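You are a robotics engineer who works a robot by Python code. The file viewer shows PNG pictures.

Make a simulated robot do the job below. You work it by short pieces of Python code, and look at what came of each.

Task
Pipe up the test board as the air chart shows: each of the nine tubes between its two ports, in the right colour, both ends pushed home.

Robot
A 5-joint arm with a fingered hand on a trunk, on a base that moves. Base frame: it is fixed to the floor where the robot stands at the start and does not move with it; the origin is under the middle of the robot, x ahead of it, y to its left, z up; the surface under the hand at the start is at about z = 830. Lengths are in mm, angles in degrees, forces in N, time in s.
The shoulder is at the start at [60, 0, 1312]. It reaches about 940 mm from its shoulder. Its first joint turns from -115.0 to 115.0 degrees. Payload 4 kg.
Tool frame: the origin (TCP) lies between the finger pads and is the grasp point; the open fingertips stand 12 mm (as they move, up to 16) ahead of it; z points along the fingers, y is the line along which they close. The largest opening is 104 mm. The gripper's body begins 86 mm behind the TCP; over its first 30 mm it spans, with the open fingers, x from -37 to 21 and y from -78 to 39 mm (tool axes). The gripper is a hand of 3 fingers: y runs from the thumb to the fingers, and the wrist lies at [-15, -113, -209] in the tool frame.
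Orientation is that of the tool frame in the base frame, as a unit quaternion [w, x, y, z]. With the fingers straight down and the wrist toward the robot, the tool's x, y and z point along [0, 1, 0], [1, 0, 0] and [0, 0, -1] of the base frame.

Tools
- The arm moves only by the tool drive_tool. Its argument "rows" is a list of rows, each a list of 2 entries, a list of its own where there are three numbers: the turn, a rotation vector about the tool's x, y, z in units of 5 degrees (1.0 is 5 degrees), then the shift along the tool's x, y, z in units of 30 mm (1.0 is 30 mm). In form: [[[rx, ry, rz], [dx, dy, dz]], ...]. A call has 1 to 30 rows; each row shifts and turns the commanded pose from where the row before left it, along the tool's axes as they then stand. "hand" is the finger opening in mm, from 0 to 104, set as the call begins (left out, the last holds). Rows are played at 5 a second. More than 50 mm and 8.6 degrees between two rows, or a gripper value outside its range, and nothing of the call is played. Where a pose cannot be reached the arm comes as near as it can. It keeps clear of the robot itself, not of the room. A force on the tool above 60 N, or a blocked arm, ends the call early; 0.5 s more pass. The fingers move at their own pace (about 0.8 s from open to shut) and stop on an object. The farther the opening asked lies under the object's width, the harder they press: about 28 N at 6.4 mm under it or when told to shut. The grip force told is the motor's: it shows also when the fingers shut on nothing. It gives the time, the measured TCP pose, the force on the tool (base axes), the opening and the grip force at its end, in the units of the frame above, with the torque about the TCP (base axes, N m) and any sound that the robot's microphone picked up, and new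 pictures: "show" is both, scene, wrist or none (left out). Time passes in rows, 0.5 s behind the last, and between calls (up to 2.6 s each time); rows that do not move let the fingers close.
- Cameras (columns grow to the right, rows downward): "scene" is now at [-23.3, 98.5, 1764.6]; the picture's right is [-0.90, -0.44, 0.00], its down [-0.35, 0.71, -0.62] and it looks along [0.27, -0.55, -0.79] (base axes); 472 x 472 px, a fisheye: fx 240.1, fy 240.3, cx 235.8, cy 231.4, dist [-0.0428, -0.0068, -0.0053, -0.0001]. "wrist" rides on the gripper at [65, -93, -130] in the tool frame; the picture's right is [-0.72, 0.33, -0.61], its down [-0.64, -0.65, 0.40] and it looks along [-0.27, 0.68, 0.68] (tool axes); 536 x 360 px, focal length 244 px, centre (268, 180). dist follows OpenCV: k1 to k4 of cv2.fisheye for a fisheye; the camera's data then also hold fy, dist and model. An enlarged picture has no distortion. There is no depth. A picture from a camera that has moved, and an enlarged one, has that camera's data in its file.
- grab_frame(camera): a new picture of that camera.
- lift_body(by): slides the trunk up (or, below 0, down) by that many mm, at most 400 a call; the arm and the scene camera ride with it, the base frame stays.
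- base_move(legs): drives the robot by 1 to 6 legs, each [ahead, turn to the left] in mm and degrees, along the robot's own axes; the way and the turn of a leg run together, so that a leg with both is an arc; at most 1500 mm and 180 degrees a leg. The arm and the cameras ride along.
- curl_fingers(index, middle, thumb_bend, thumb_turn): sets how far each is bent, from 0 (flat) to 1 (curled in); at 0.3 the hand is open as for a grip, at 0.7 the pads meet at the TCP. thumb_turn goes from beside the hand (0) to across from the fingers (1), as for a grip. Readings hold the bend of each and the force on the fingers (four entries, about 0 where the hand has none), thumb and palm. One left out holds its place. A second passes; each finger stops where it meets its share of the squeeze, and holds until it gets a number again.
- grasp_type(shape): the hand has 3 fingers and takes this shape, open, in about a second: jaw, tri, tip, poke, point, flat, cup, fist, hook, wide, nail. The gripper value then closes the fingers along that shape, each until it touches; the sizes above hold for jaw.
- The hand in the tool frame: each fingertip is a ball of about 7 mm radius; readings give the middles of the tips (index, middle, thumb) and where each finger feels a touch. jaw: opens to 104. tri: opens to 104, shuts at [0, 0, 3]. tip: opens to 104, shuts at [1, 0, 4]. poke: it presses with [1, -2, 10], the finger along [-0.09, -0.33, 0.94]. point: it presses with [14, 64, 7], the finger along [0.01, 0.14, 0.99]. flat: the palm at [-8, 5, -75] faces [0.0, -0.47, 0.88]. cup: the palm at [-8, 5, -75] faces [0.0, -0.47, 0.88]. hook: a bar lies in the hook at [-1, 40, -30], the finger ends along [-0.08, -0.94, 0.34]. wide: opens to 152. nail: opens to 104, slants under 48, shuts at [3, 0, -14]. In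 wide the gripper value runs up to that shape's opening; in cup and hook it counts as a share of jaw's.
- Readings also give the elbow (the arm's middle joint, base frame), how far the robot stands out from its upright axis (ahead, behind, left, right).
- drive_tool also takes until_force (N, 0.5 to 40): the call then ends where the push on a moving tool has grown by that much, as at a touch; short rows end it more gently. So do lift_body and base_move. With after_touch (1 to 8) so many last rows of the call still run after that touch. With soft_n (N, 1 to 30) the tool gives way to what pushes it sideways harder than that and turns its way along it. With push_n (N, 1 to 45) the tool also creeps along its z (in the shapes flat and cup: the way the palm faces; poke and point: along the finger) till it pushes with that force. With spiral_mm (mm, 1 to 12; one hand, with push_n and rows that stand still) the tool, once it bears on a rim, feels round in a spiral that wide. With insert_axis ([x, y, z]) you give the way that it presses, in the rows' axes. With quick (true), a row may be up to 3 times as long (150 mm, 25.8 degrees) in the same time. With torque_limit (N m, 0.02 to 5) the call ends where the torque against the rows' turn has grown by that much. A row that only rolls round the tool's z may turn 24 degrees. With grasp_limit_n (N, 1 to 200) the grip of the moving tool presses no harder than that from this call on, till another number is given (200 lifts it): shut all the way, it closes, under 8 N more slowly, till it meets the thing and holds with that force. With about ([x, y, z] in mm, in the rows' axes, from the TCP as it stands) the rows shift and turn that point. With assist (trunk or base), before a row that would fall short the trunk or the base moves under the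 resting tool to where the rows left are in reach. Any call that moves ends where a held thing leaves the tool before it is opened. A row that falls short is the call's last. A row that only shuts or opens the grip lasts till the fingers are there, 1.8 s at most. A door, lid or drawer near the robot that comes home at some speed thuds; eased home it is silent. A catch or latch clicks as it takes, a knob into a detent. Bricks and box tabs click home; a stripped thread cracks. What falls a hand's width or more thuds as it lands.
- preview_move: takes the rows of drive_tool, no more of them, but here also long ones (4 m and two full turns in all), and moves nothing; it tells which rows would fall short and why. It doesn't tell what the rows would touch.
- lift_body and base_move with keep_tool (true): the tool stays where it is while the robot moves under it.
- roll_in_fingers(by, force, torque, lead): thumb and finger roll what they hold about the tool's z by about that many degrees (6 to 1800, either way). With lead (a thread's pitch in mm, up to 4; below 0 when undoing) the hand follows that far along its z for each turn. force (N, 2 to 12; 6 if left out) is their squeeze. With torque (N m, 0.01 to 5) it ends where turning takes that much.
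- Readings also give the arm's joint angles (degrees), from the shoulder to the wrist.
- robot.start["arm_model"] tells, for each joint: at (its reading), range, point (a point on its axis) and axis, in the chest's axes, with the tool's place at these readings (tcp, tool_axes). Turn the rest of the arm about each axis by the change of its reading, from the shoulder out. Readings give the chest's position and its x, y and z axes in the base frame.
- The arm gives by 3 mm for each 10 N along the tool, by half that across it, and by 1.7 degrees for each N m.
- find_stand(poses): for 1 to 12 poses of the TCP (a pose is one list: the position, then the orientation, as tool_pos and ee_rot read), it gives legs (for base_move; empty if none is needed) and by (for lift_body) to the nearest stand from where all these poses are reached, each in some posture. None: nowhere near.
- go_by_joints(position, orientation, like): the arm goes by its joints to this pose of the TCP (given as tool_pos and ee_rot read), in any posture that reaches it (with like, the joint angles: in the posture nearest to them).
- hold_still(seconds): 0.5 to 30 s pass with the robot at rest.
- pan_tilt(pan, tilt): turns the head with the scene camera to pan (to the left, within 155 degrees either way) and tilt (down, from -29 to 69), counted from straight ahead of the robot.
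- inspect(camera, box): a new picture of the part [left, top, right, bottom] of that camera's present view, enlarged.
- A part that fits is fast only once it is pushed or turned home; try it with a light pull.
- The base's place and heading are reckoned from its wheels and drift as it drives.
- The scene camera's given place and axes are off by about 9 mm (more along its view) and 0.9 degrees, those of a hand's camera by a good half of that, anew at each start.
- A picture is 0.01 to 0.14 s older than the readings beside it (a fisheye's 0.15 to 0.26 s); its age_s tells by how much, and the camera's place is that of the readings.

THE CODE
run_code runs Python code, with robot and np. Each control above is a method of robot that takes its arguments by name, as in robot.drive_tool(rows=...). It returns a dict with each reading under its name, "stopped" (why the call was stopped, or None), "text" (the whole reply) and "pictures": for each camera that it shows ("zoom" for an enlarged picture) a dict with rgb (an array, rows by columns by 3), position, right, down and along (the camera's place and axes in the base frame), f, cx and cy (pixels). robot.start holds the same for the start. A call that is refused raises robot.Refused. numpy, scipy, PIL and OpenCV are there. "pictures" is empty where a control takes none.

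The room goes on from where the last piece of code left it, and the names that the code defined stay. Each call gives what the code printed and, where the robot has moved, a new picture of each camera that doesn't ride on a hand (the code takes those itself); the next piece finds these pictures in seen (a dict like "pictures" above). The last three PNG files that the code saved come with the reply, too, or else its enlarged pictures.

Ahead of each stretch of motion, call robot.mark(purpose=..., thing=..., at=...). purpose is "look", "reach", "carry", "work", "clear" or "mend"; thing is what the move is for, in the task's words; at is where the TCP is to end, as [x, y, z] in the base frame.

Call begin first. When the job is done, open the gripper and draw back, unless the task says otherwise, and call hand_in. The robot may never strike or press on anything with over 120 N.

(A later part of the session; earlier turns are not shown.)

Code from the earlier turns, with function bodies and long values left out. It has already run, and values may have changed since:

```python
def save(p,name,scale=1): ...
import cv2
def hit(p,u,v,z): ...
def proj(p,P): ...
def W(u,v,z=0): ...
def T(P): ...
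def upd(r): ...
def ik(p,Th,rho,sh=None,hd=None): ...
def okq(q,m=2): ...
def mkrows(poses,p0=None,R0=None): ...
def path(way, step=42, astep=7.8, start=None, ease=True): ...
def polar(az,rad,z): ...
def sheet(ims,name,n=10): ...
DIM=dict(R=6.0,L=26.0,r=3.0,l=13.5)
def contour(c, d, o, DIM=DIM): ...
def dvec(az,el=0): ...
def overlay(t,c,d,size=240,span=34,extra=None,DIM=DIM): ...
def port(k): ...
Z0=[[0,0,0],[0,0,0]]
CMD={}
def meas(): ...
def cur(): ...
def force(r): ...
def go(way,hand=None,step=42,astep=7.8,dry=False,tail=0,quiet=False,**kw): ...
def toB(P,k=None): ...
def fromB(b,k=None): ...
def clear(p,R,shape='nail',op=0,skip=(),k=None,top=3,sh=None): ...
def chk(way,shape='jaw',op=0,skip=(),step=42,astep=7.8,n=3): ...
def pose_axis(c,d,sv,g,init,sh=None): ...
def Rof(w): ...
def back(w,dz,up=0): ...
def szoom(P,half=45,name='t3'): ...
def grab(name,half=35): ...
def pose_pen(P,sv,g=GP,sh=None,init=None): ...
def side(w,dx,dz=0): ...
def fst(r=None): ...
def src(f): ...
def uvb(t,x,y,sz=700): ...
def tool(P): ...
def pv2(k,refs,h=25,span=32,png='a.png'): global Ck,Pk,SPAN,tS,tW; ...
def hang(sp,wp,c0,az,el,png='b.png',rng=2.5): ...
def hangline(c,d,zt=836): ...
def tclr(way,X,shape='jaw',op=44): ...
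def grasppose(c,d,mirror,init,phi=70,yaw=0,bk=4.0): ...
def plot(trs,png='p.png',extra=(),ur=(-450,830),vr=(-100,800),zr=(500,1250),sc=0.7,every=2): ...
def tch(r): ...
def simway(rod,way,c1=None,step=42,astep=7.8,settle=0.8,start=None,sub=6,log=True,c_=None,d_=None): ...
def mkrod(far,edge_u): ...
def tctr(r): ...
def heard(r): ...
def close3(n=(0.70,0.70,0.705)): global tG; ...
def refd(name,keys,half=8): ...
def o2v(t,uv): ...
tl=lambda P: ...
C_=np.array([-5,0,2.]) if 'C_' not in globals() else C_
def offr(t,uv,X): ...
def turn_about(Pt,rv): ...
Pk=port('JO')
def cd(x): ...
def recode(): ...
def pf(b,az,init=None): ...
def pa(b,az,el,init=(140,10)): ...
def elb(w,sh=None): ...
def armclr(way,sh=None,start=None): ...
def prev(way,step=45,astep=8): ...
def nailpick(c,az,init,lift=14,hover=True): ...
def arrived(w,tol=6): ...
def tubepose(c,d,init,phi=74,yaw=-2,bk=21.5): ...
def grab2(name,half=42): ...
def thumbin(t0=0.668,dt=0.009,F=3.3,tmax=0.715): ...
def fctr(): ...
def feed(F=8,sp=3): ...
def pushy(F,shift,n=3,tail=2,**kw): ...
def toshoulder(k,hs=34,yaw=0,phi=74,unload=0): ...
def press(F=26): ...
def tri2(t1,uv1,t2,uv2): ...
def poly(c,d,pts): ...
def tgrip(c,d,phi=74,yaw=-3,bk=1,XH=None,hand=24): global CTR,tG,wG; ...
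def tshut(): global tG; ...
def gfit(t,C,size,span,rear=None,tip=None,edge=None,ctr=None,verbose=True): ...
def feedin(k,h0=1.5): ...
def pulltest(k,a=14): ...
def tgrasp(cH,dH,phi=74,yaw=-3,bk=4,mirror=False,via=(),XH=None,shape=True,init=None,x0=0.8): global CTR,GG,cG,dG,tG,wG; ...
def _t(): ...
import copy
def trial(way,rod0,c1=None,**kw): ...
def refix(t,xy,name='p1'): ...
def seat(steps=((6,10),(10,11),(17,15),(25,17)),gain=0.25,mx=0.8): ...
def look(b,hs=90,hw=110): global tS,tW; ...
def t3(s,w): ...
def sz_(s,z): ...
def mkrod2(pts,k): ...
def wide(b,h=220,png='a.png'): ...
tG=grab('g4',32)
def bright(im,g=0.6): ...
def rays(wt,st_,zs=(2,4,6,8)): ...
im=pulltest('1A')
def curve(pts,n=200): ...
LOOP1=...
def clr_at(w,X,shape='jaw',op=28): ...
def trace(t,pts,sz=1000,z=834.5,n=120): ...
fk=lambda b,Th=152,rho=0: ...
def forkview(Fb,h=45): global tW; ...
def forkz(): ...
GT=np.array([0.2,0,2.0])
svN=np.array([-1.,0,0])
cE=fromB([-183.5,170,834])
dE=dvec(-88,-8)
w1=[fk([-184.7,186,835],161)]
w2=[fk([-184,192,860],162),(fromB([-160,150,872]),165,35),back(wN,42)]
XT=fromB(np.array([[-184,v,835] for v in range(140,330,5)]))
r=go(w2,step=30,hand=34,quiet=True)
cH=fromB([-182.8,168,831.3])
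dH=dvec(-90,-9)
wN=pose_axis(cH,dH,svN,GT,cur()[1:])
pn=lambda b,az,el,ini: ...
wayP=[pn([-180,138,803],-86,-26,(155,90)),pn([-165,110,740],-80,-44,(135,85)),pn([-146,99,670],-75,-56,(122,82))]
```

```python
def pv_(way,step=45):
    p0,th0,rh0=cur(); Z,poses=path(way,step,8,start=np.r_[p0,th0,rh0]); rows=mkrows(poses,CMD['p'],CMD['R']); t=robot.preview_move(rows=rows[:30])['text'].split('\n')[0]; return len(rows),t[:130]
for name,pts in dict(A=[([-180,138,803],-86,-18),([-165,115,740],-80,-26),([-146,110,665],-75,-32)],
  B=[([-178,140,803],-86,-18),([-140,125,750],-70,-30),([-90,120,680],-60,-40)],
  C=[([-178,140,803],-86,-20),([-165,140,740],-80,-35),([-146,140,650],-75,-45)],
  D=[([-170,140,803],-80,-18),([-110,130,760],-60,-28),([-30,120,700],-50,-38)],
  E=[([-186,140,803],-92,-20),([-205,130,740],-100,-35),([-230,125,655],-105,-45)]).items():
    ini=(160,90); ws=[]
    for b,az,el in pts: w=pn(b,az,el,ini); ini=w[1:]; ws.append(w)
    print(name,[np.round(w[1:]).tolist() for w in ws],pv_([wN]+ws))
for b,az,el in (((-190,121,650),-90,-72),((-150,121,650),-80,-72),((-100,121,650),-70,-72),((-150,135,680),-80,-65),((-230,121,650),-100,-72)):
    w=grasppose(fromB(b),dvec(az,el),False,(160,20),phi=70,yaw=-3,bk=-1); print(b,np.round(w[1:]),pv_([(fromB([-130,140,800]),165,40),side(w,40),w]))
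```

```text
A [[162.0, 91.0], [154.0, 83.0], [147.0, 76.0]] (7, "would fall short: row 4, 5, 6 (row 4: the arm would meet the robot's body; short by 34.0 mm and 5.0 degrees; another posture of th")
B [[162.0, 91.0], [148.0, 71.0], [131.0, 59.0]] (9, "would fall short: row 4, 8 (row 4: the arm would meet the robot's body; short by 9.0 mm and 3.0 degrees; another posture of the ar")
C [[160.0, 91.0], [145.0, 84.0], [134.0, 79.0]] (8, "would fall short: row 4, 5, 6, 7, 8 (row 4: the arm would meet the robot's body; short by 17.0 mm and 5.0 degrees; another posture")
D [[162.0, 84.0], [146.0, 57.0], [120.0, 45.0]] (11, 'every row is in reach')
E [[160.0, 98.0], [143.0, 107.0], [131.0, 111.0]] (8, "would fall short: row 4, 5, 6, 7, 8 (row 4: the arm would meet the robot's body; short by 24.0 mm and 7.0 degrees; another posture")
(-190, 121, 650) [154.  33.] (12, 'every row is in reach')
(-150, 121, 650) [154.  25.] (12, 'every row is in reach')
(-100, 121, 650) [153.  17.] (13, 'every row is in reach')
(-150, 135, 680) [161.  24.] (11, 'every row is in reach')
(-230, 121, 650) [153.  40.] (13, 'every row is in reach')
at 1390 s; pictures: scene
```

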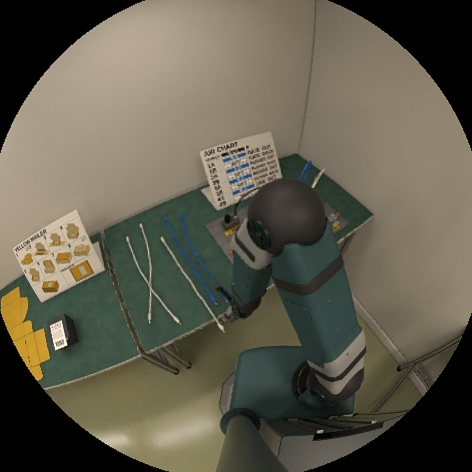

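```python
res_={}
for name,pts in dict(F=[([-175,142,803],-78,-18),([-150,135,740],-62,-30),([-130,130,655],-58,-42)],
  G=[([-175,145,803],-76,-20),([-158,142,740],-60,-34),([-145,138,645],-55,-46)],
  H=[([-172,142,803],-78,-18),([-135,132,745],-62,-30),([-105,125,665],-58,-42)],
  I=[([-175,145,803],-74,-16),([-160,140,740],-56,-26),([-150,135,645],-52,-34)]).items():
    ini=(160,90); ws=[]
    for b,az,el in pts: w=pn(b,az,el,ini); ini=w[1:]; ws.append(w)
    res_[name]=ws; print(name,[np.round(w[1:]).tolist() for w in ws],[ik(*w).round().tolist() for w in ws],pv_([wN]+ws,20),[clear(w[0],Rof(w),'jaw',12,top=1) for w in ws])
```

```text
F [[162.0, 82.0], [147.0, 65.0], [132.0, 64.0]] [[-48.0, 52.0, 143.0, -33.0, 82.0], [-43.0, 74.0, 139.0, -66.0, 65.0], [-39.0, 99.0, 122.0, -90.0, 64.0]] (14, 'every row is in reach') [[('index-table', 39.8)], [('index-table', 44.7)], [('palm-table', 91.8)]]
G [[160.0, 80.0], [142.0, 66.0], [128.0, 65.0]] [[-48.0, 53.0, 143.0, -36.0, 80.0], [-44.0, 76.0, 138.0, -72.0, 66.0], [-42.0, 103.0, 117.0, -93.0, 65.0]] (14, 'every row is in reach') [[('index-table', 36.1)], [('index-table', 39.2)], [('palm-table', 94.1)]]
H [[162.0, 82.0], [146.0, 63.0], [130.0, 61.0]] [[-47.0, 52.0, 143.0, -33.0, 82.0], [-40.0, 74.0, 140.0, -68.0, 63.0], [-34.0, 100.0, 124.0, -94.0, 61.0]] (14, 'every row is in reach') [[('index-table', 39.9)], [('index-table', 48.7)], [('index-table', 94.1)]]
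I [[164.0, 78.0], [150.0, 61.0], [139.0, 59.0]] [[-48.0, 51.0, 141.0, -29.0, 78.0], [-45.0, 70.0, 138.0, -58.0, 61.0], [-43.0, 94.0, 122.0, -77.0, 59.0]] (14, 'every row is in reach') [[('index-table', 33.0)], [('index-table', 33.7)], [('palm-table', 77.8)]]
at 1390 s; pictures: scene
```

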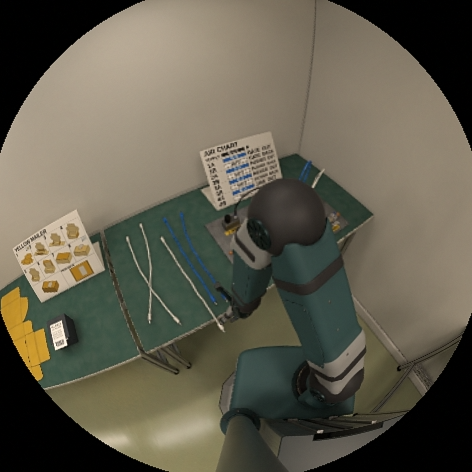

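```python
wayP=res_['G']
r=go([wN],step=16,hand=28,quiet=True); print((tool(cH)-GT).round(1))
r=upd(robot.drive_tool(rows=[Z0]*4,hand=0,grasp_limit_n=7)); tch(r)
tG=grab('g4',36); sheet([overlay(tG,C_,None,600,36)],'a.png',1)
```

```text
[-0.4  0.1 -1.5]
t 1392.7 bend [0.66, 0.67, 0.67, 1.0] tips [[9.2, 11.0, 4.3], [-7.3, 11.2, 4.0], [-0.1, -10.2, 3.3]] ff [3.3, 3.4, 6.6, 0.1] gap 7.3 grip 6.8 ([[9.2, 6.6, 4.2], [-8.0, 5.8, 2.9], [-0.7, -6.5, 2.4]], None)
   axis pts [[9.2, 1.0, 4.1], [-8.7, 0.4, 1.8], [-1.6, -1.1, 1.1]]
at 1393 s; pictures: scene, a.png
```

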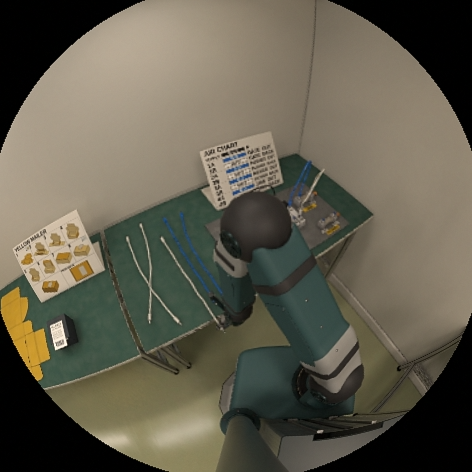

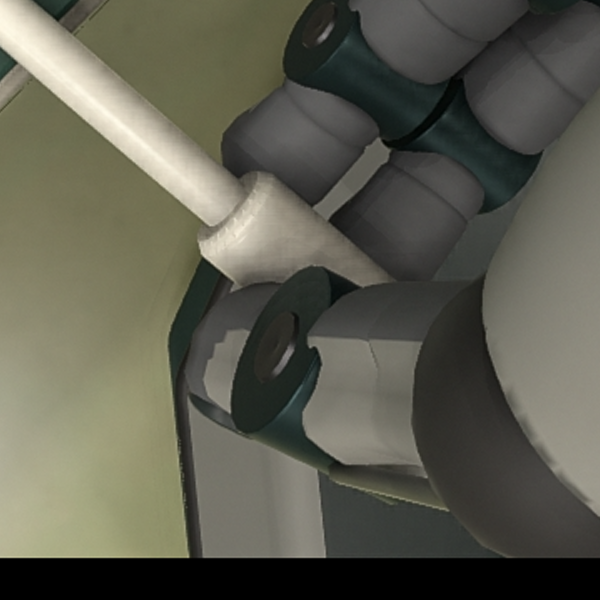

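```python
robot.mark(purpose='carry',thing='white tube, end pulled down to hang at the front edge',at=[float(x) for x in wayP[-1][0]])
r=go(wayP,step=20,astep=5,quiet=True); print(r['stopped'],arrived(wayP[-1]),T(force(r)).round(1)); tch(r)
t2=wide([-170,250,800],260)
```

```text
None True [-0.2  0.1  0. ]
t 1396.1 bend [0.68, 0.67, 0.67, 1.0] tips [[9.0, 9.9, 3.3], [-7.3, 11.2, 4.0], [1.1, -11.4, 3.2]] ff [2.2, 3.9, 6.2, 0.0] gap 7.3 grip 6.9 ([[8.1, 6.2, 1.1], [-8.2, 5.5, 3.9], [-0.7, -4.9, 1.3]], None)
   axis pts [[7.0, 1.5, -1.7], [-9.1, -0.0, 3.8], [-2.1, 0.3, -0.2]]
at 1397 s; pictures: scene, a.png
```

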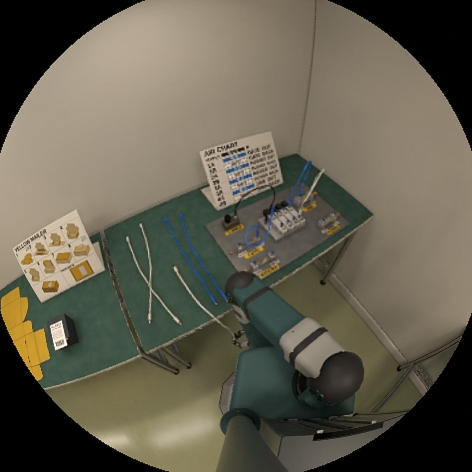

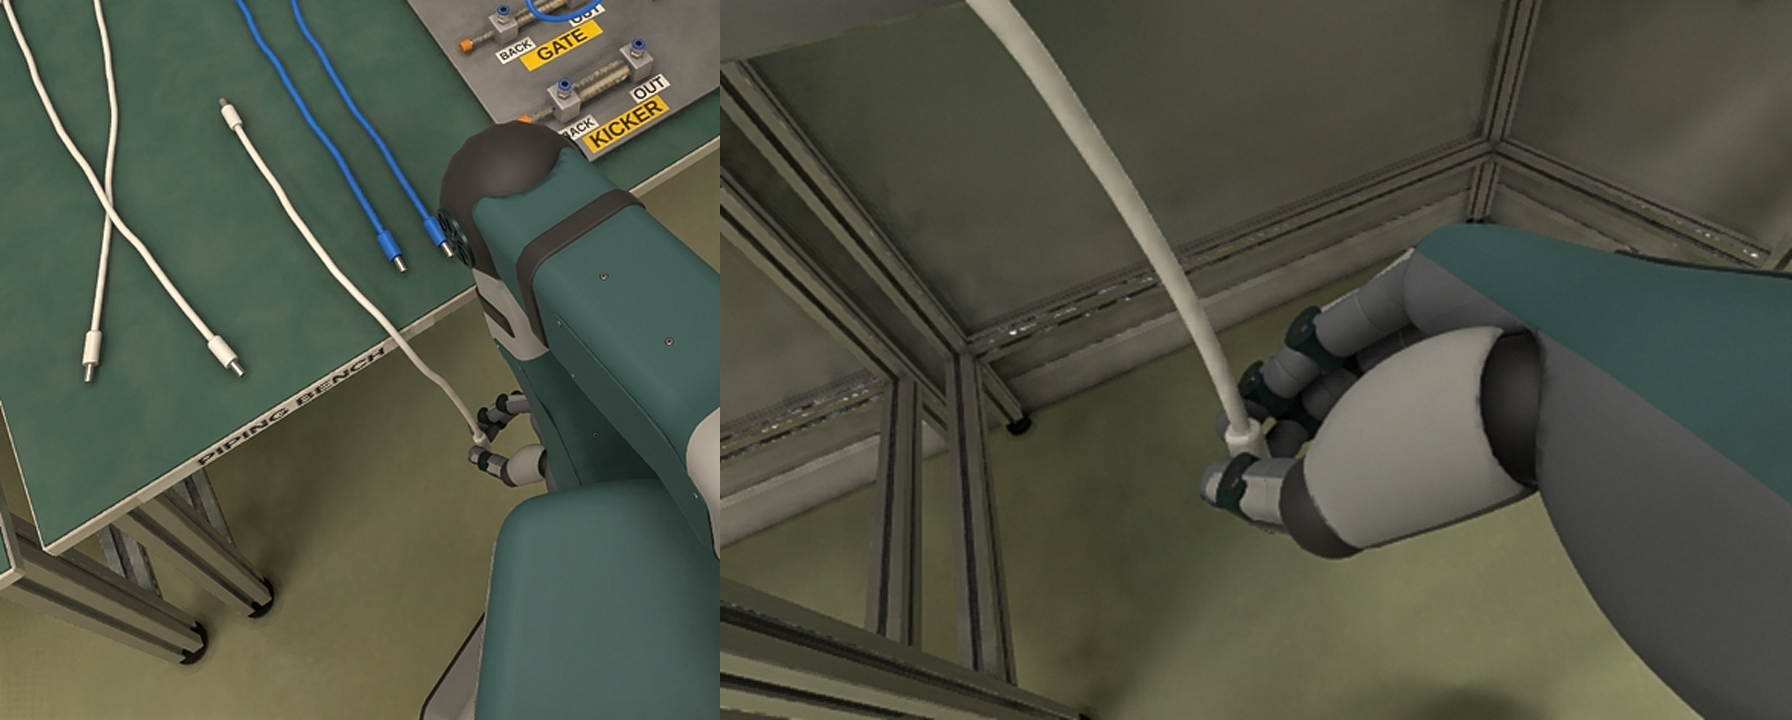

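```python
wG=grasppose(fromB([-160,128,648]),dvec(-78,-72),False,(155,22),phi=70,yaw=-3,bk=-1)
w0=cur(); way=[(back(w0,40)[0],w0[1]+4,w0[2]-6),side(wG,62,8)]
chk(way,'jaw',36); assert prev(way)
robot.mark(purpose='reach',thing='white tube for GATE BACK - 1B, first end',at=[float(x) for x in wG[0]])
r=upd(robot.drive_tool(rows=[Z0]*2,hand=36,grasp_limit_n=200))
r=go(way,step=22,quiet=True); print(r['stopped'],arrived(way[-1]))
r=upd(robot.hold_still(seconds=0.8))
look([-160,128,660],60,70)
```

```text
8 rows; least [(56.9, 'palm-table', 7), (60.3, 'palm-table', 6), (66.6, 'palm-table', 5)] IK bad [] q end [-35.  84. 126. -56.  25.]
7 every row is in reach
None True
at 1406 s; pictures: scene, a.png
```

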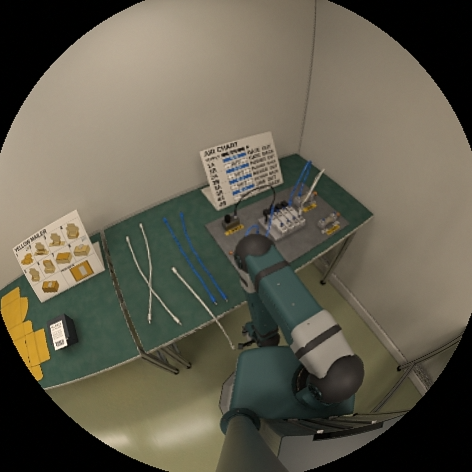

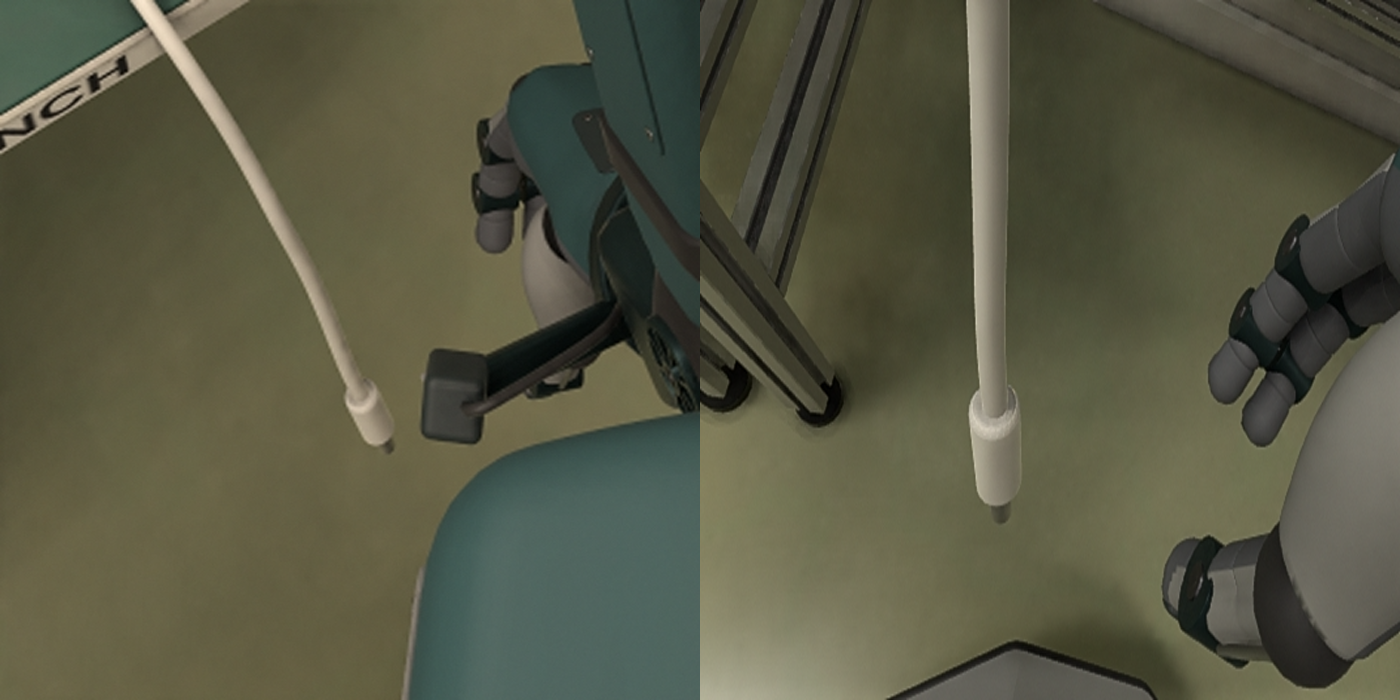

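```python
cH,dH=hang([(388,447),(378,431),(361,395)],[(1001,517),(998,490),(993,411)],[-160,95,665],-85,-65)
k1=t3((290,250),(987,200)); e=sz_((150,22),836)
XH=hangline(cH,dH); print(toB(XH[::4]).round(),e.round())
for phi,yaw in ((74,-3),(70,-3),(70,3)):
    wG=grasppose(cH,dH,False,cur()[1:],phi=phi,yaw=yaw,bk=-1); print(np.round(wG[1:]),ik(*wG).round(),clear(wG[0],Rof(wG),'jaw',30,top=2),pv_([side(wG,36),wG])); tclr([side(wG,36),wG],XH,op=28)
```

```text
B [-167.7  109.8  649.6] az,el [-79. -70.] tip [-165.5  101.2  625.2] cost 1.4
B [-167.6  110.6  650. ] az,el [-79.2 -70.2] scores [np.float64(0.5), np.float64(0.59)]
[-172.  162.  661.] 18.0
[[-166.  102.  626.]
 [-169.  117.  670.]
 [-171.  129.  711.]
 [-173.  140.  751.]
 [-176.  153.  787.]
 [-179.  170.  815.]
 [-183.  193.  832.]
 [-193.  246.  836.]] [-188.  207.  836.]
[157.  21.] [-49.  81. 125. -49.  21.] [('palm-table', 41.9), ('palm-board', 161.2)] (4, 'every row is in reach')
tube clearance [(5.1, 'palm', 6), (10.7, 'palm', 5), (19.7, 'index', 4)] of 7
[156.  26.] [-49.  82. 126. -52.  26.] [('palm-table', 46.4), ('palm-board', 160.7)] (2, 'every row is in reach')
tube clearance [(10.5, 'palm', 5), (15.0, 'index', 4), (20.2, 'index', 3)] of 6
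[161.  30.] [-48.  80. 124. -43.  30.] [('palm-table', 39.5), ('palm-board', 156.6)] (2, 'every row is in reach')
tube clearance [(9.7, 'palm', 5), (15.0, 'index', 4), (19.2, 'index', 3)] of 6
at 1406 s; pictures: scene, b.png
```

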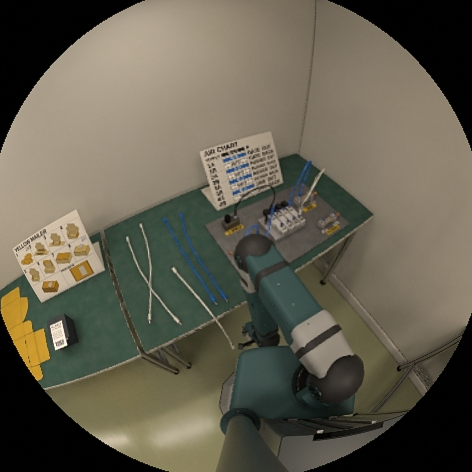

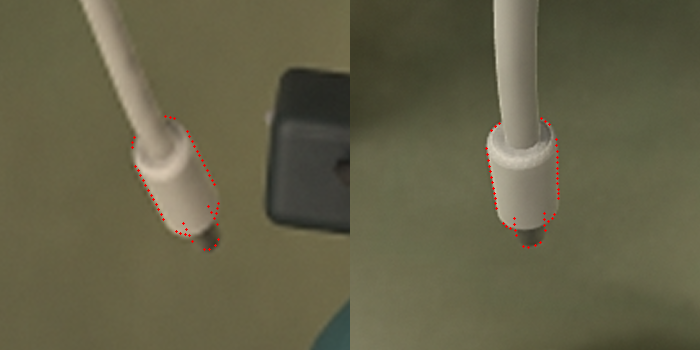

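```python
r=tgrasp(cH,dH,phi=71,yaw=-2,bk=-1,XH=XH,shape=False)
```

```text
[157.  26.] [-49.  81. 125. -49.  26.] [('palm-table', 43.9)]
1 rows; least [(58.1, 'palm-table', 0)] IK bad [] q end [-42.  83. 126. -52.  26.]
tube clearance [(9.4, 'palm', 5), (15.1, 'index', 4), (20.2, 'index', 3)] of 6
2 every row is in reach
wrist [-0.9 -1.4 -0.4] [-80. -71.] 0.60 scene [1.  1.4 0.4] [-64. -79.] 0.52
err [0.1 0.7 0.3]
t 1409.5 bend [0.69, 0.69, 0.67, 1.0] tips [[8.5, 7.8, 3.0], [-8.1, 8.8, 3.7], [0.2, -11.0, 2.1]] ff [3.1, 3.8, 6.5, 0.0] gap 5.3 grip 6.9 ([[5.1, 4.2, 2.9], [-4.7, 5.9, 6.5], [-0.1, -5.0, 2.7]], None)
   axis pts [[1.3, 0.1, 2.8], [-1.1, 2.8, 9.5], [-0.4, 0.6, 3.3]]
t 1410.1 bend [0.69, 0.69, 0.67, 1.0] tips [[8.5, 7.8, 3.0], [-8.1, 8.8, 3.7], [0.2, -11.0, 2.1]] ff [3.1, 3.8, 6.5, 0.0] gap 5.3 grip 7.1 ([[5.1, 4.3, 3.1], [-4.9, 4.6, 5.7], [0.1, -4.6, 3.1]], None)
   axis pts [[1.2, 0.3, 3.2], [-1.7, 0.4, 7.7], [0.0, 0.9, 4.0]]
at 1410 s; pictures: scene, b.png, a.png
```

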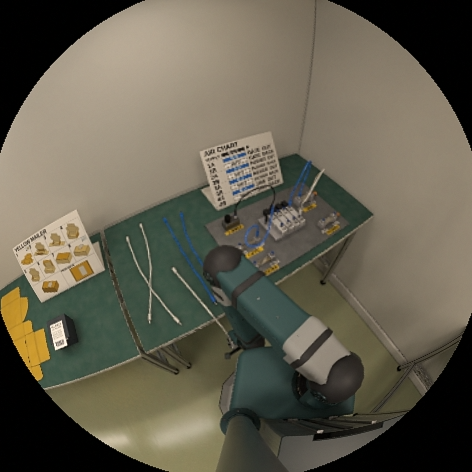

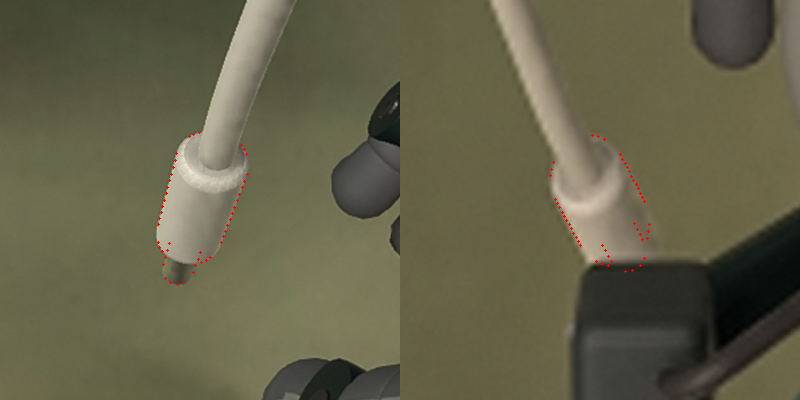

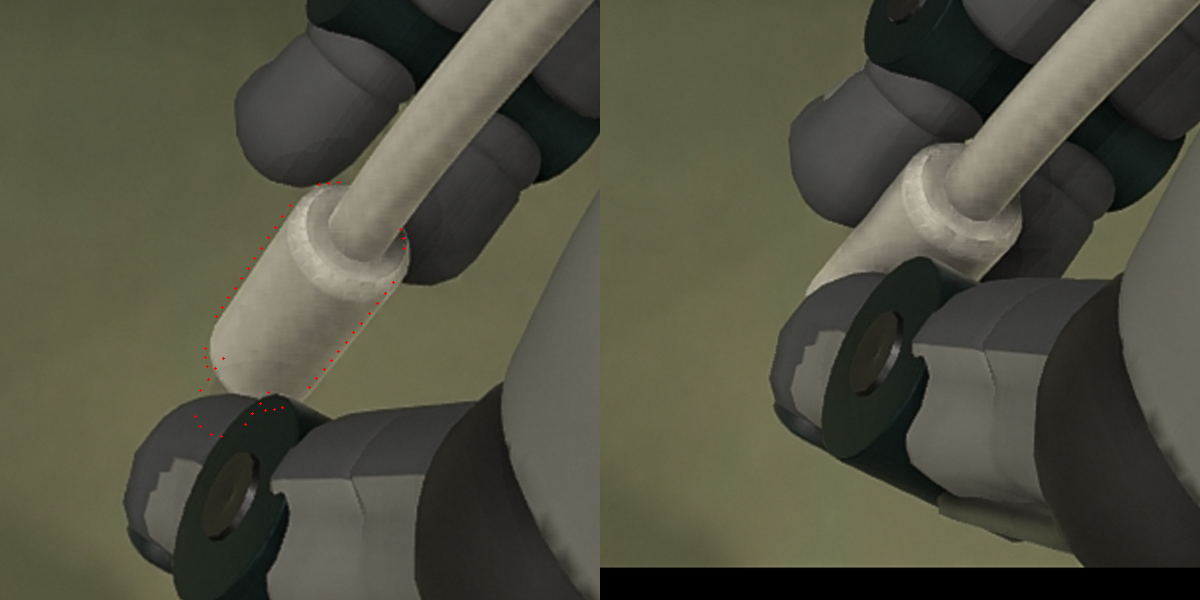

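```python
CTR=(fctr()+tctr(r))/2; print(CTR.round(1)); dT=meas()[1].T@dG
cT,dT=gfit(tG,C_,600,30,rear=(364,196),edge=((213,282),(300,177))); tipT=cT+26*dT
wP=pose_pen(port('GB')+[0,0,16],dT,tipT,init=(140,10)); print(toB(wP[0]).round(),np.round(wP[1:]),ik(*wP).round(),clear(wP[0],Rof(wP),'jaw',0),clr_at(wP,fromB(curve(toB(LOOP1),80)),op=4))
LOOP1=fromB(curve(toB(LOOP1),80))
rod0=mkrod((-205,480),-188)
up=[(fromB([-150,120,760]),162,22),(fromB([-135,160,880]),166,15),(fromB([-130,240,1000]),153,5),(fromB([-120,255,1140]),146,-5),(polar(85,425,1255),140,-12)]
sw=[(polar(55,425,1260),140,-15),(polar(28,430,1210),143,-15)]
dn=[(polar(27,440,1060),146,-15),(polar(42,470,1030),146,-15),(polar(63,550,1025),144,-5),(wP[0]+[0,0,75],wP[1],wP[2]),wP]
for w in up+sw+dn: q=ik(*w); print(toB(w[0]).round(),None if q is None else q.round(),okq(q,1))
chk(up+sw+dn,'jaw',0); print(pv_(up+sw,36))
rod=copy.deepcopy(rod0); tr=simway(rod,up+sw+dn,log=3,step=36); plot(tr,'p.png',ur=(-450,450),vr=(-50,650),zr=(500,1350),sc=0.9)
```

```text
[-0.2  0.9  3.4]
c [0.6 1.1 3. ] d [-0.26 -0.09  0.96] tip [-6.3 -1.2 27.9] cost 0.8
[ 54. 407. 930.] [136.  22.] [-23.  43. 111. -18.  22.] [('middle-GB', 34.0), ('palm-GOt', 34.5), ('middle-gate', 51.9)] (-5.2, 'middle')
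[-150.  120.  760.] [-46.  59. 138. -34.  22.] True
[-135.  160.  880.] [-43.  33. 139.  -6.  15.] True
[-130.  240. 1000.] [-43.  15. 135.   2.   5.] True
[-120.  255. 1140.] [-42.  -3. 130.  19.  -5.] True
[ -84.  256. 1255.] [-38. -14. 123.  31. -12.] True
[ 127.  193. 1260.] [ -8. -14. 122.  32. -15.] True
[ 271.   55. 1210.] [ 19.  -9. 125.  28. -15.] True
[ 283.   54. 1060.] [ 20.   9. 132.   5. -15.] True
[ 234.  166. 1030.] [  5.  17. 128.   2. -15.] True
[ 124.  335. 1025.] [-16.  27. 114.   4.  -5.] True
[  54.  407. 1005.] [-23.  33. 112. -10.  22.] True
[ 54. 407. 930.] [-23.  43. 111. -18.  22.] True
44 rows; least [(24.5, 'index-table', 3), (25.8, 'palm-table', 2), (28.6, 'index-table', 4)] IK bad [] q end [-23.  43. 111. -18.  22.]
(31, 'every row is in reach')
3 [-153.  117.  741.] [161.  23.] end [-201.  520.  837.] [76.  3.] pull(x,y) [ 4. -4.] []
6 [-139.  144.  843.] [165.  17.] end [-206.  563.  837.] [69.  3.] pull(x,y) [14. 12.] []
9 [-132.  200.  935.] [161.  11.] end [-207.  566.  837.] [71.  3.] pull(x,y) [20. 14.] []
12 [-128.  245. 1029.] [151.   3.] end [-207.  566.  837.] [77.  4.] pull(x,y) [27. 24.] []
15 [-121.  255. 1136.] [146.  -5.] end [-205.  526.  837.] [ 94. -44.] pull(x,y) [23. 37.] []
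18 [ -97.  257. 1241.] [141. -11.] end [-226.  252.  859.] [-146.  -85.] pull(x,y) [47. 16.] []
21 [   2.  241. 1259.] [140. -14.] end [-126.  238.  878.] [-140.  -86.] pull(x,y) [48. -1.] []
24 [ 104.  206. 1260.] [140. -15.] end [ -7. 284. 881.] [116. -86.] pull(x,y) [47. 10.] []
27 [ 187.  140. 1253.] [141. -15.] end [ 85. 212. 871.] [174. -88.] pull(x,y) [48.  5.] []
30 [ 259.   65. 1225.] [142. -15.] end [187. 174. 845.] [130. -87.] pull(x,y) [47.  9.] []
33 [ 279.   53. 1125.] [145. -15.] end [244. 161. 742.] [ 13. -89.] pull(x,y) [45. 16.] []
36 [ 270.   88. 1042.] [146. -15.] end [238. 168. 654.] [-63. -87.] pull(x,y) [46. 19.] []
39 [ 224.  184. 1029.] [146. -15.] end [231. 168. 650.] [-60. -79.] pull(x,y) [41. 17.] []
42 [ 167.  275. 1027.] [145. -11.] end [146. 183. 662.] [-20. -75.] pull(x,y) [ 47. -18.] []
45 [ 102.  361. 1023.] [142.   1.] end [ 87. 181. 676.] [-61. -84.] pull(x,y) [ 17. -50.] [[13.0, -26.0, -26.0], [14.0, -31.0, -26.0]]
48 [ 54. 407. 984.] [136.  22.] end [ 73. 162. 709.] [-66. -71.] pull(x,y) [  9. -40.] [[16.0, -33.0, -40.0], [16.0, -43.0, -41.0]]
51 [ 54. 407. 930.] [136.  22.] end [ 25. 151. 665.] [-99. -76.] pull(x,y) [ 11. -38.] [[16.0, -33.0, -40.0], [16.0, -43.0, -42.0]]
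54 [ 54. 407. 930.] [136.  22.] end [ 38. 153. 665.] [-78. -76.] pull(x,y) [ 11. -38.] [[16.0, -33.0, -40.0], [16.0, -43.0, -42.0]]
at 1410 s; pictures: scene, p.png
```

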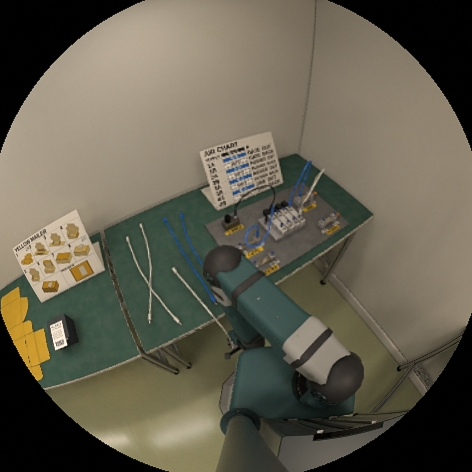

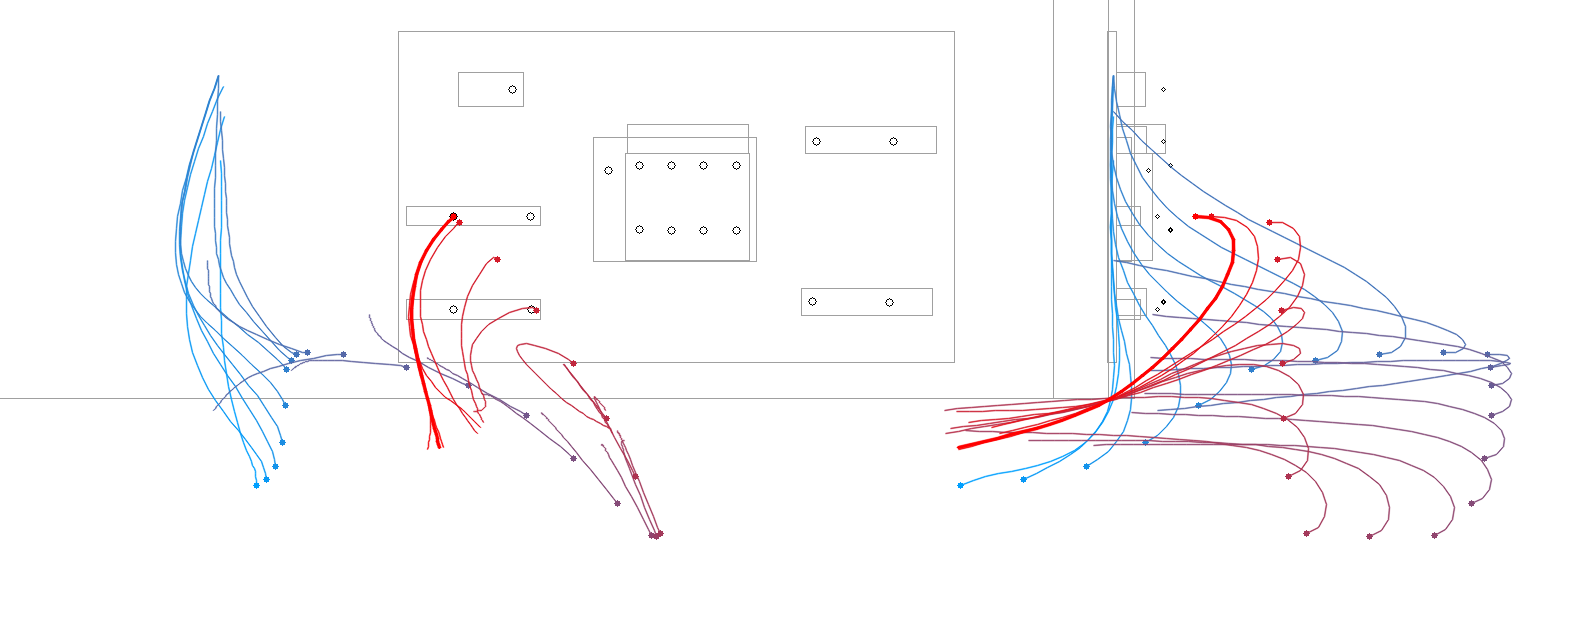

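```python
up[-1]=(polar(85,430,1270),138,-12); sw=[(polar(55,435,1278),138,-15),(polar(28,432,1215),143,-15)]
chk(up+sw,'jaw',0); print(pv_(up+sw,40))
robot.mark(purpose='carry',thing='white tube, first end to GATE BACK',at=[float(x) for x in wP[0]])
r=go(up+sw,step=38,quiet=True); print(r['stopped'],arrived(sw[-1]),T(force(r)).round(1)); tch(r)
tG=grab('g4',32); t2=szoom(fromB([150,200,950]),360,'k11')
sheet([overlay(tG,C_,None,700,30),cv2.resize(np.asarray(t2['rgb']),(700,700),interpolation=cv2.INTER_CUBIC)],'a.png',2)
```

```text
28 rows; least [(24.5, 'index-table', 3), (25.8, 'palm-table', 2), (27.9, 'index-table', 4)] IK bad [] q end [ 19.  -9. 124.  28. -15.]
(29, 'every row is in reach')
None True [-0.5  0.2 -0.6]
t 1417.5 bend [0.7, 0.7, 0.67, 1.0] tips [[8.9, 7.4, 4.5], [-8.6, 8.4, 3.0], [-0.5, -9.7, 2.3]] ff [4.0, 4.5, 6.0, 0.0] gap 4.9 grip 6.7 ([[4.8, 6.3, -0.9], [-6.3, 4.0, 3.4], [-1.3, -4.8, 3.4]], None)
   axis pts [[1.5, 5.4, -5.3], [-3.7, -0.9, 3.8], [-2.2, 0.6, 4.6]]
at 1419 s; pictures: scene, a.png
```

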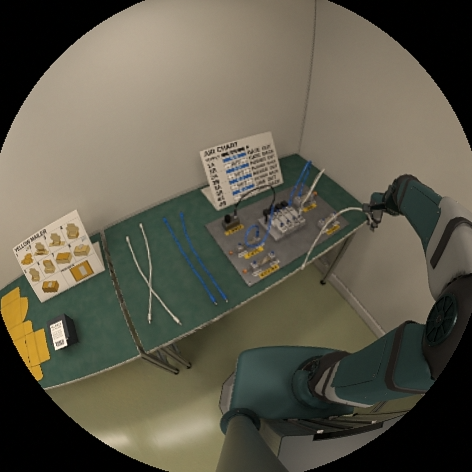

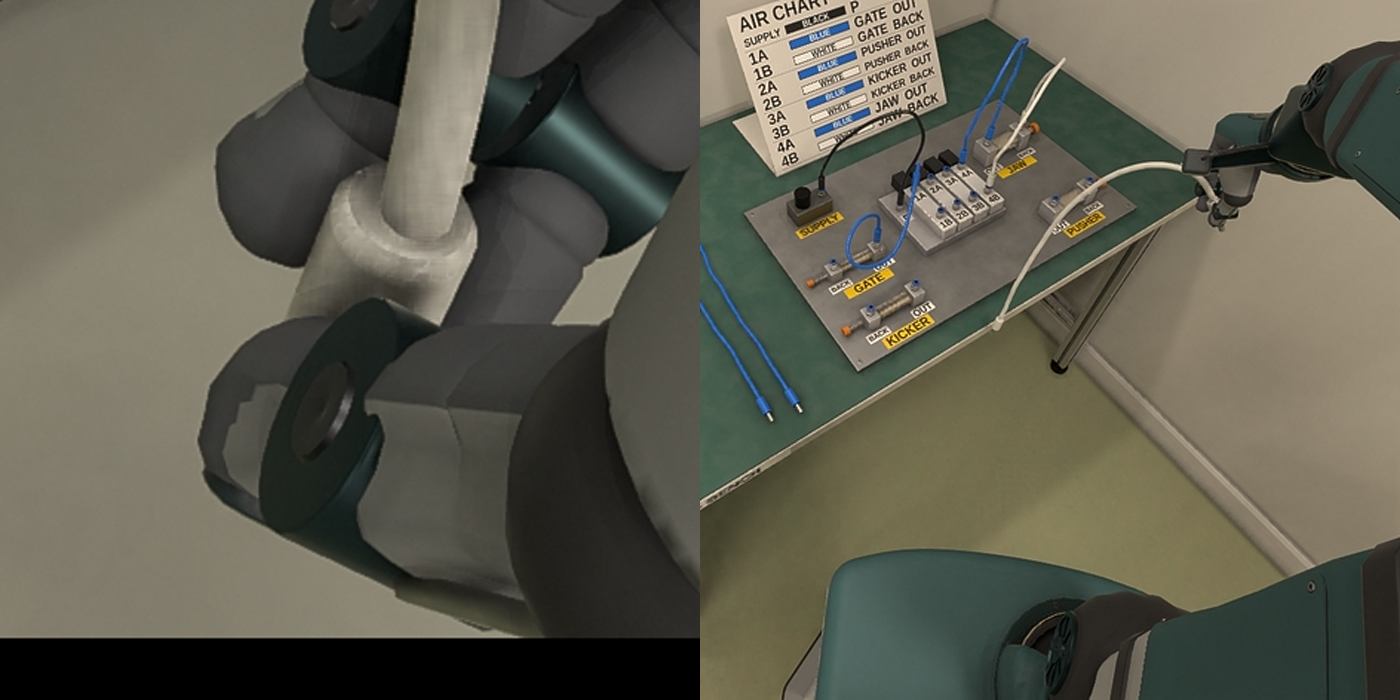

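```python
print([toB(hit(t2,*uvb(t2,298,325),z)).round() for z in (840,870,900)])
dT=np.array([-0.14,-0.05,0.99]); dT/=np.linalg.norm(dT); cT=np.array([0.3,1.0,3.5]); tipT=cT+26*dT
wP=pose_pen(port('GB')+[0,0,16],dT,tipT,init=(140,10)); print(np.round(wP[1:]))
dn=[(polar(20,432,1185),144,-15),(polar(22,440,1060),146,-15),(polar(42,470,1030),146,-15),(polar(63,550,1025),144,-5),(wP[0]+W(-8,0,75),wP[1],wP[2]),(wP[0]+W(-8,0,44),wP[1],wP[2])]
chk(dn,'jaw',0); assert prev(dn,36)
r=go(dn,step=36,quiet=True); print(r['stopped'],arrived(dn[-1]),T(force(r)).round(1)); tch(r)
t2=wide([60,300,880],220)
```

```text
[array([222., 196., 840.]), array([204., 186., 870.]), array([186., 176., 900.])]
[139.  12.]
18 rows; least [(45.4, 'middle-GOt', 14), (52.8, 'middle-GOt', 15), (59.5, 'middle-GOt', 17)] IK bad [] q end [-24.  37. 109.  -6.  12.]
21 every row is in reach
None True [-0.3  0.2  0.5]
t 1424.0 bend [0.7, 0.68, 0.67, 1.0] tips [[8.9, 7.4, 4.5], [-9.4, 9.2, 3.9], [-1.5, -10.0, 2.4]] ff [3.6, 5.4, 6.3, 0.0] gap 4.7 grip 7.3 ([[4.9, 5.4, 0.4], [-6.4, 5.3, 5.1], [-1.0, -5.1, 4.1]], None)
   axis pts [[1.2, 3.6, -3.4], [-3.1, 1.0, 6.4], [-0.5, 0.2, 5.9]]
at 1425 s; pictures: scene, a.png
```

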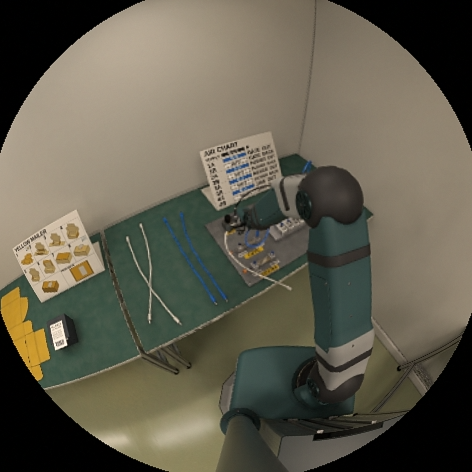

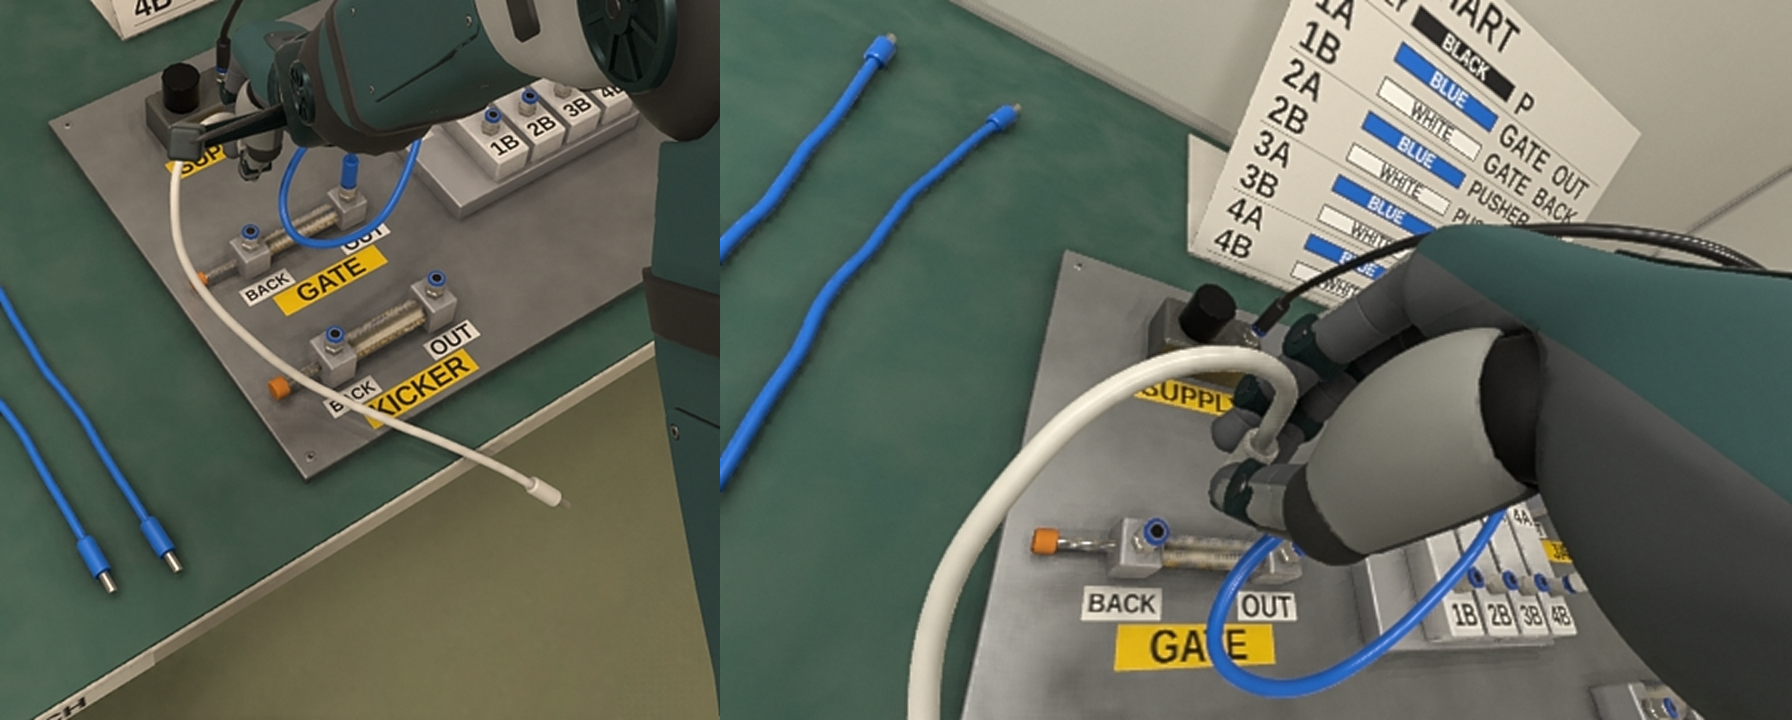

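```python
tG=grab('g4',32); CTR=(fctr()+tctr(r))/2; print(CTR.round(1)); im=overlay(tG,C_,None,600,30); save(im,'b.png')
r=go([(wP[0]+W(-2,0,15),wP[1],wP[2]),wP],step=16,quiet=True); tch(r); print(T(force(r)).round(1))
pv2('GB',['GB','KB'],h=22,span=36)
```

```text
[-0.7  1.7  3.3]
Traceback (most recent call last):
  File "code575", line 1, in <module>
    tG=grab('g4',32); CTR=(fctr()+tctr(r))/2; print(CTR.round(1)); im=overlay(tG,C_,None,600,30); save(im,'b.png')
                                                                                                  ~~~~^^^^^^^^^^^^
  File "code1", line 6, in save
    im=Image.fromarray(np.asarray(p['rgb']).astype('uint8'))
                                  ~^^^^^^^
IndexError: only integers, slices (`:`), ellipsis (`...`), numpy.newaxis (`None`) and integer or boolean arrays are valid indices
at 1426 s; pictures: 3327_zoom.png
```

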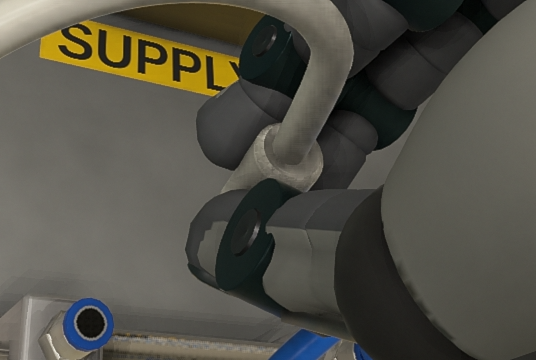

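```python
def toov(t,C,uv,size,span):
    q=proj(t,C); k=t['f']/np.linalg.norm(C-t['position']); sc=size/(2*span*k); return tuple((np.array(uv,float)-q)*sc+size/2)
f_=lambda uv: toov(tG,C_,uv,600,30)
cT,dT=gfit(tG,C_,600,30,rear=f_((288,157)),edge=(f_((222,192)),f_((256,143)))); tipT=cT+26*dT
wP=pose_pen(port('GB')+[0,0,16],dT,tipT,init=(140,10)); print(np.round(wP[1:]),clear(wP[0],Rof(wP),'jaw',0))
r=go([(wP[0]+W(-2,0,15),wP[1],wP[2]),wP],step=16,quiet=True); tch(r); print(T(force(r)).round(1))
pv2('GB',['GB','KB'],h=22,span=36)
```

```text
c [-1.7  1.5  6.3] d [-0.32 -0.06  0.95] tip [-10.   -0.1  30.9] cost 0.4
[136.  27.] [('palm-GOt', 32.4), ('middle-GB', 36.5), ('middle-gate', 54.7)]
t 1427.5 bend [0.7, 0.68, 0.68, 1.0] tips [[8.1, 6.4, 4.4], [-8.4, 9.4, 4.2], [-0.2, -11.5, 2.5]] ff [3.1, 5.2, 6.3, 0.1] gap 3.9 grip 6.7 ([[4.0, 4.6, 2.9], [-5.6, 5.2, 5.6], [0.8, -5.0, 2.4]], None)
   axis pts [[-0.9, 2.5, 1.1], [-2.6, 0.7, 7.1], [1.7, 0.5, 2.3]]
[0.4 0.6 0.6]
p1 [[-2.9, 1.1]]
p2 [[-2.7, 0.5], [-1.1, 0.6]]
at 1429 s; pictures: scene, a.png
```

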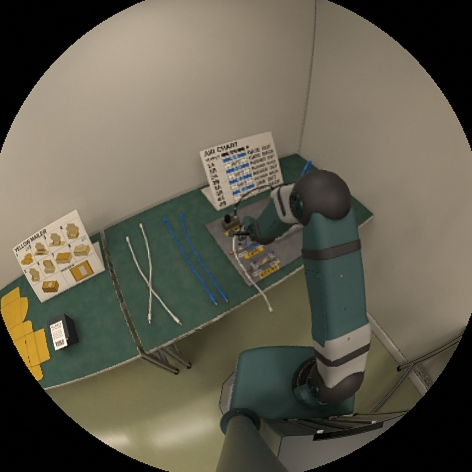

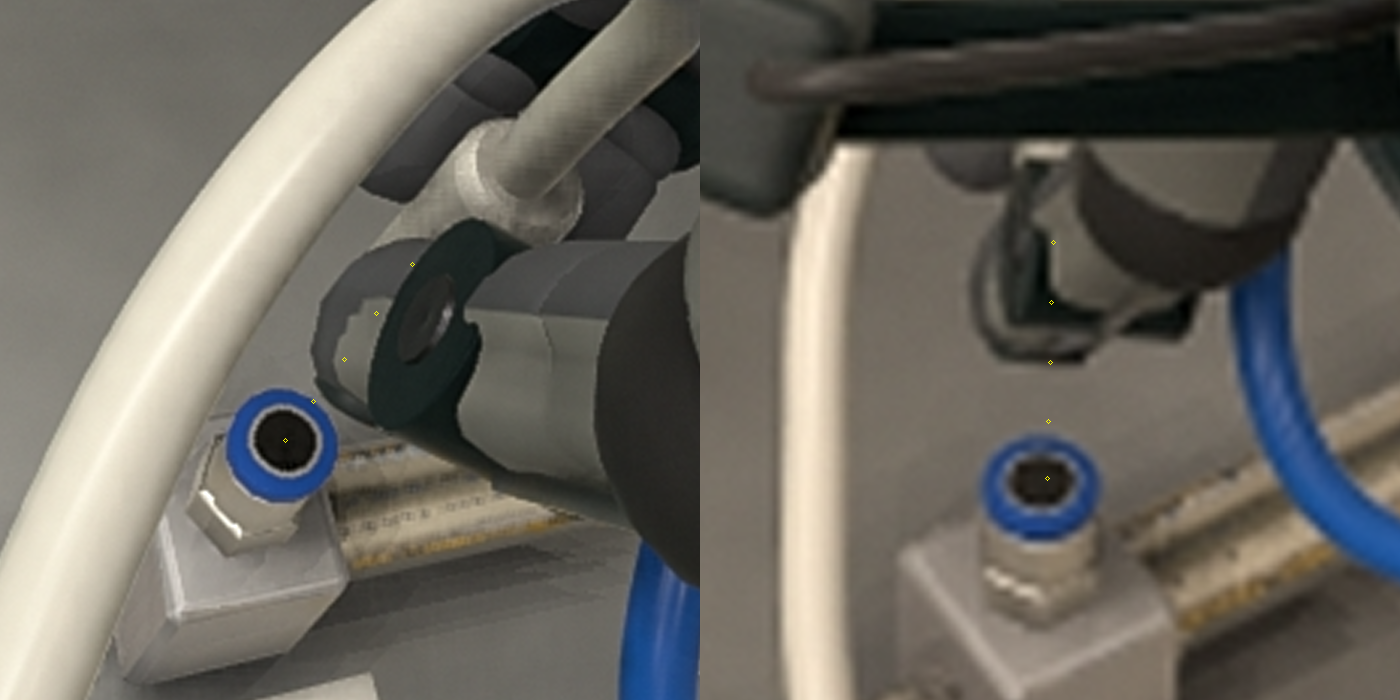

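```python
tG=grab('g4',26); CTR=(fctr()+tctr(r))/2; print(CTR.round(1))
C2=np.array([0,0,-1.]); t_=szoom(Pk+[0,0,30],30,'k12')
sheet([bright(overlay(tG,C2,None,800,20),0.8),bright(overlay(t_,Pk+[0,0,30],None,800,26),0.7)],'a.png',2)
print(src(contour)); print(DIM)
```

```text
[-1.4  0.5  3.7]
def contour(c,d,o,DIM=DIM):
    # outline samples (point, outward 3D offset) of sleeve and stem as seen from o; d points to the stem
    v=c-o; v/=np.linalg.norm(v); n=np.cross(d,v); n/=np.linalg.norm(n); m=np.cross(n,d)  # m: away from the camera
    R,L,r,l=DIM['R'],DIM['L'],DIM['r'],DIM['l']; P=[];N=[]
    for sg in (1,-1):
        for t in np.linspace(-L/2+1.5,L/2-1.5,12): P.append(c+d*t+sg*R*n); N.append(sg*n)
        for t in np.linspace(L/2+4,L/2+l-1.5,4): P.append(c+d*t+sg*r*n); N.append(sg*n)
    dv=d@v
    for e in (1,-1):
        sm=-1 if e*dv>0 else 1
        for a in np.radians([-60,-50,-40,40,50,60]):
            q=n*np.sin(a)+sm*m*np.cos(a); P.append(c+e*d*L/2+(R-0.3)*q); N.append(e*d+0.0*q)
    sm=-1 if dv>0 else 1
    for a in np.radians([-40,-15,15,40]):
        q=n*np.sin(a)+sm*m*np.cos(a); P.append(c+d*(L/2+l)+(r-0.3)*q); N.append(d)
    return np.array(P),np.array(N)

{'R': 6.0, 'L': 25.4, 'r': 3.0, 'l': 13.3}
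at 1429 s; pictures: a.png
```

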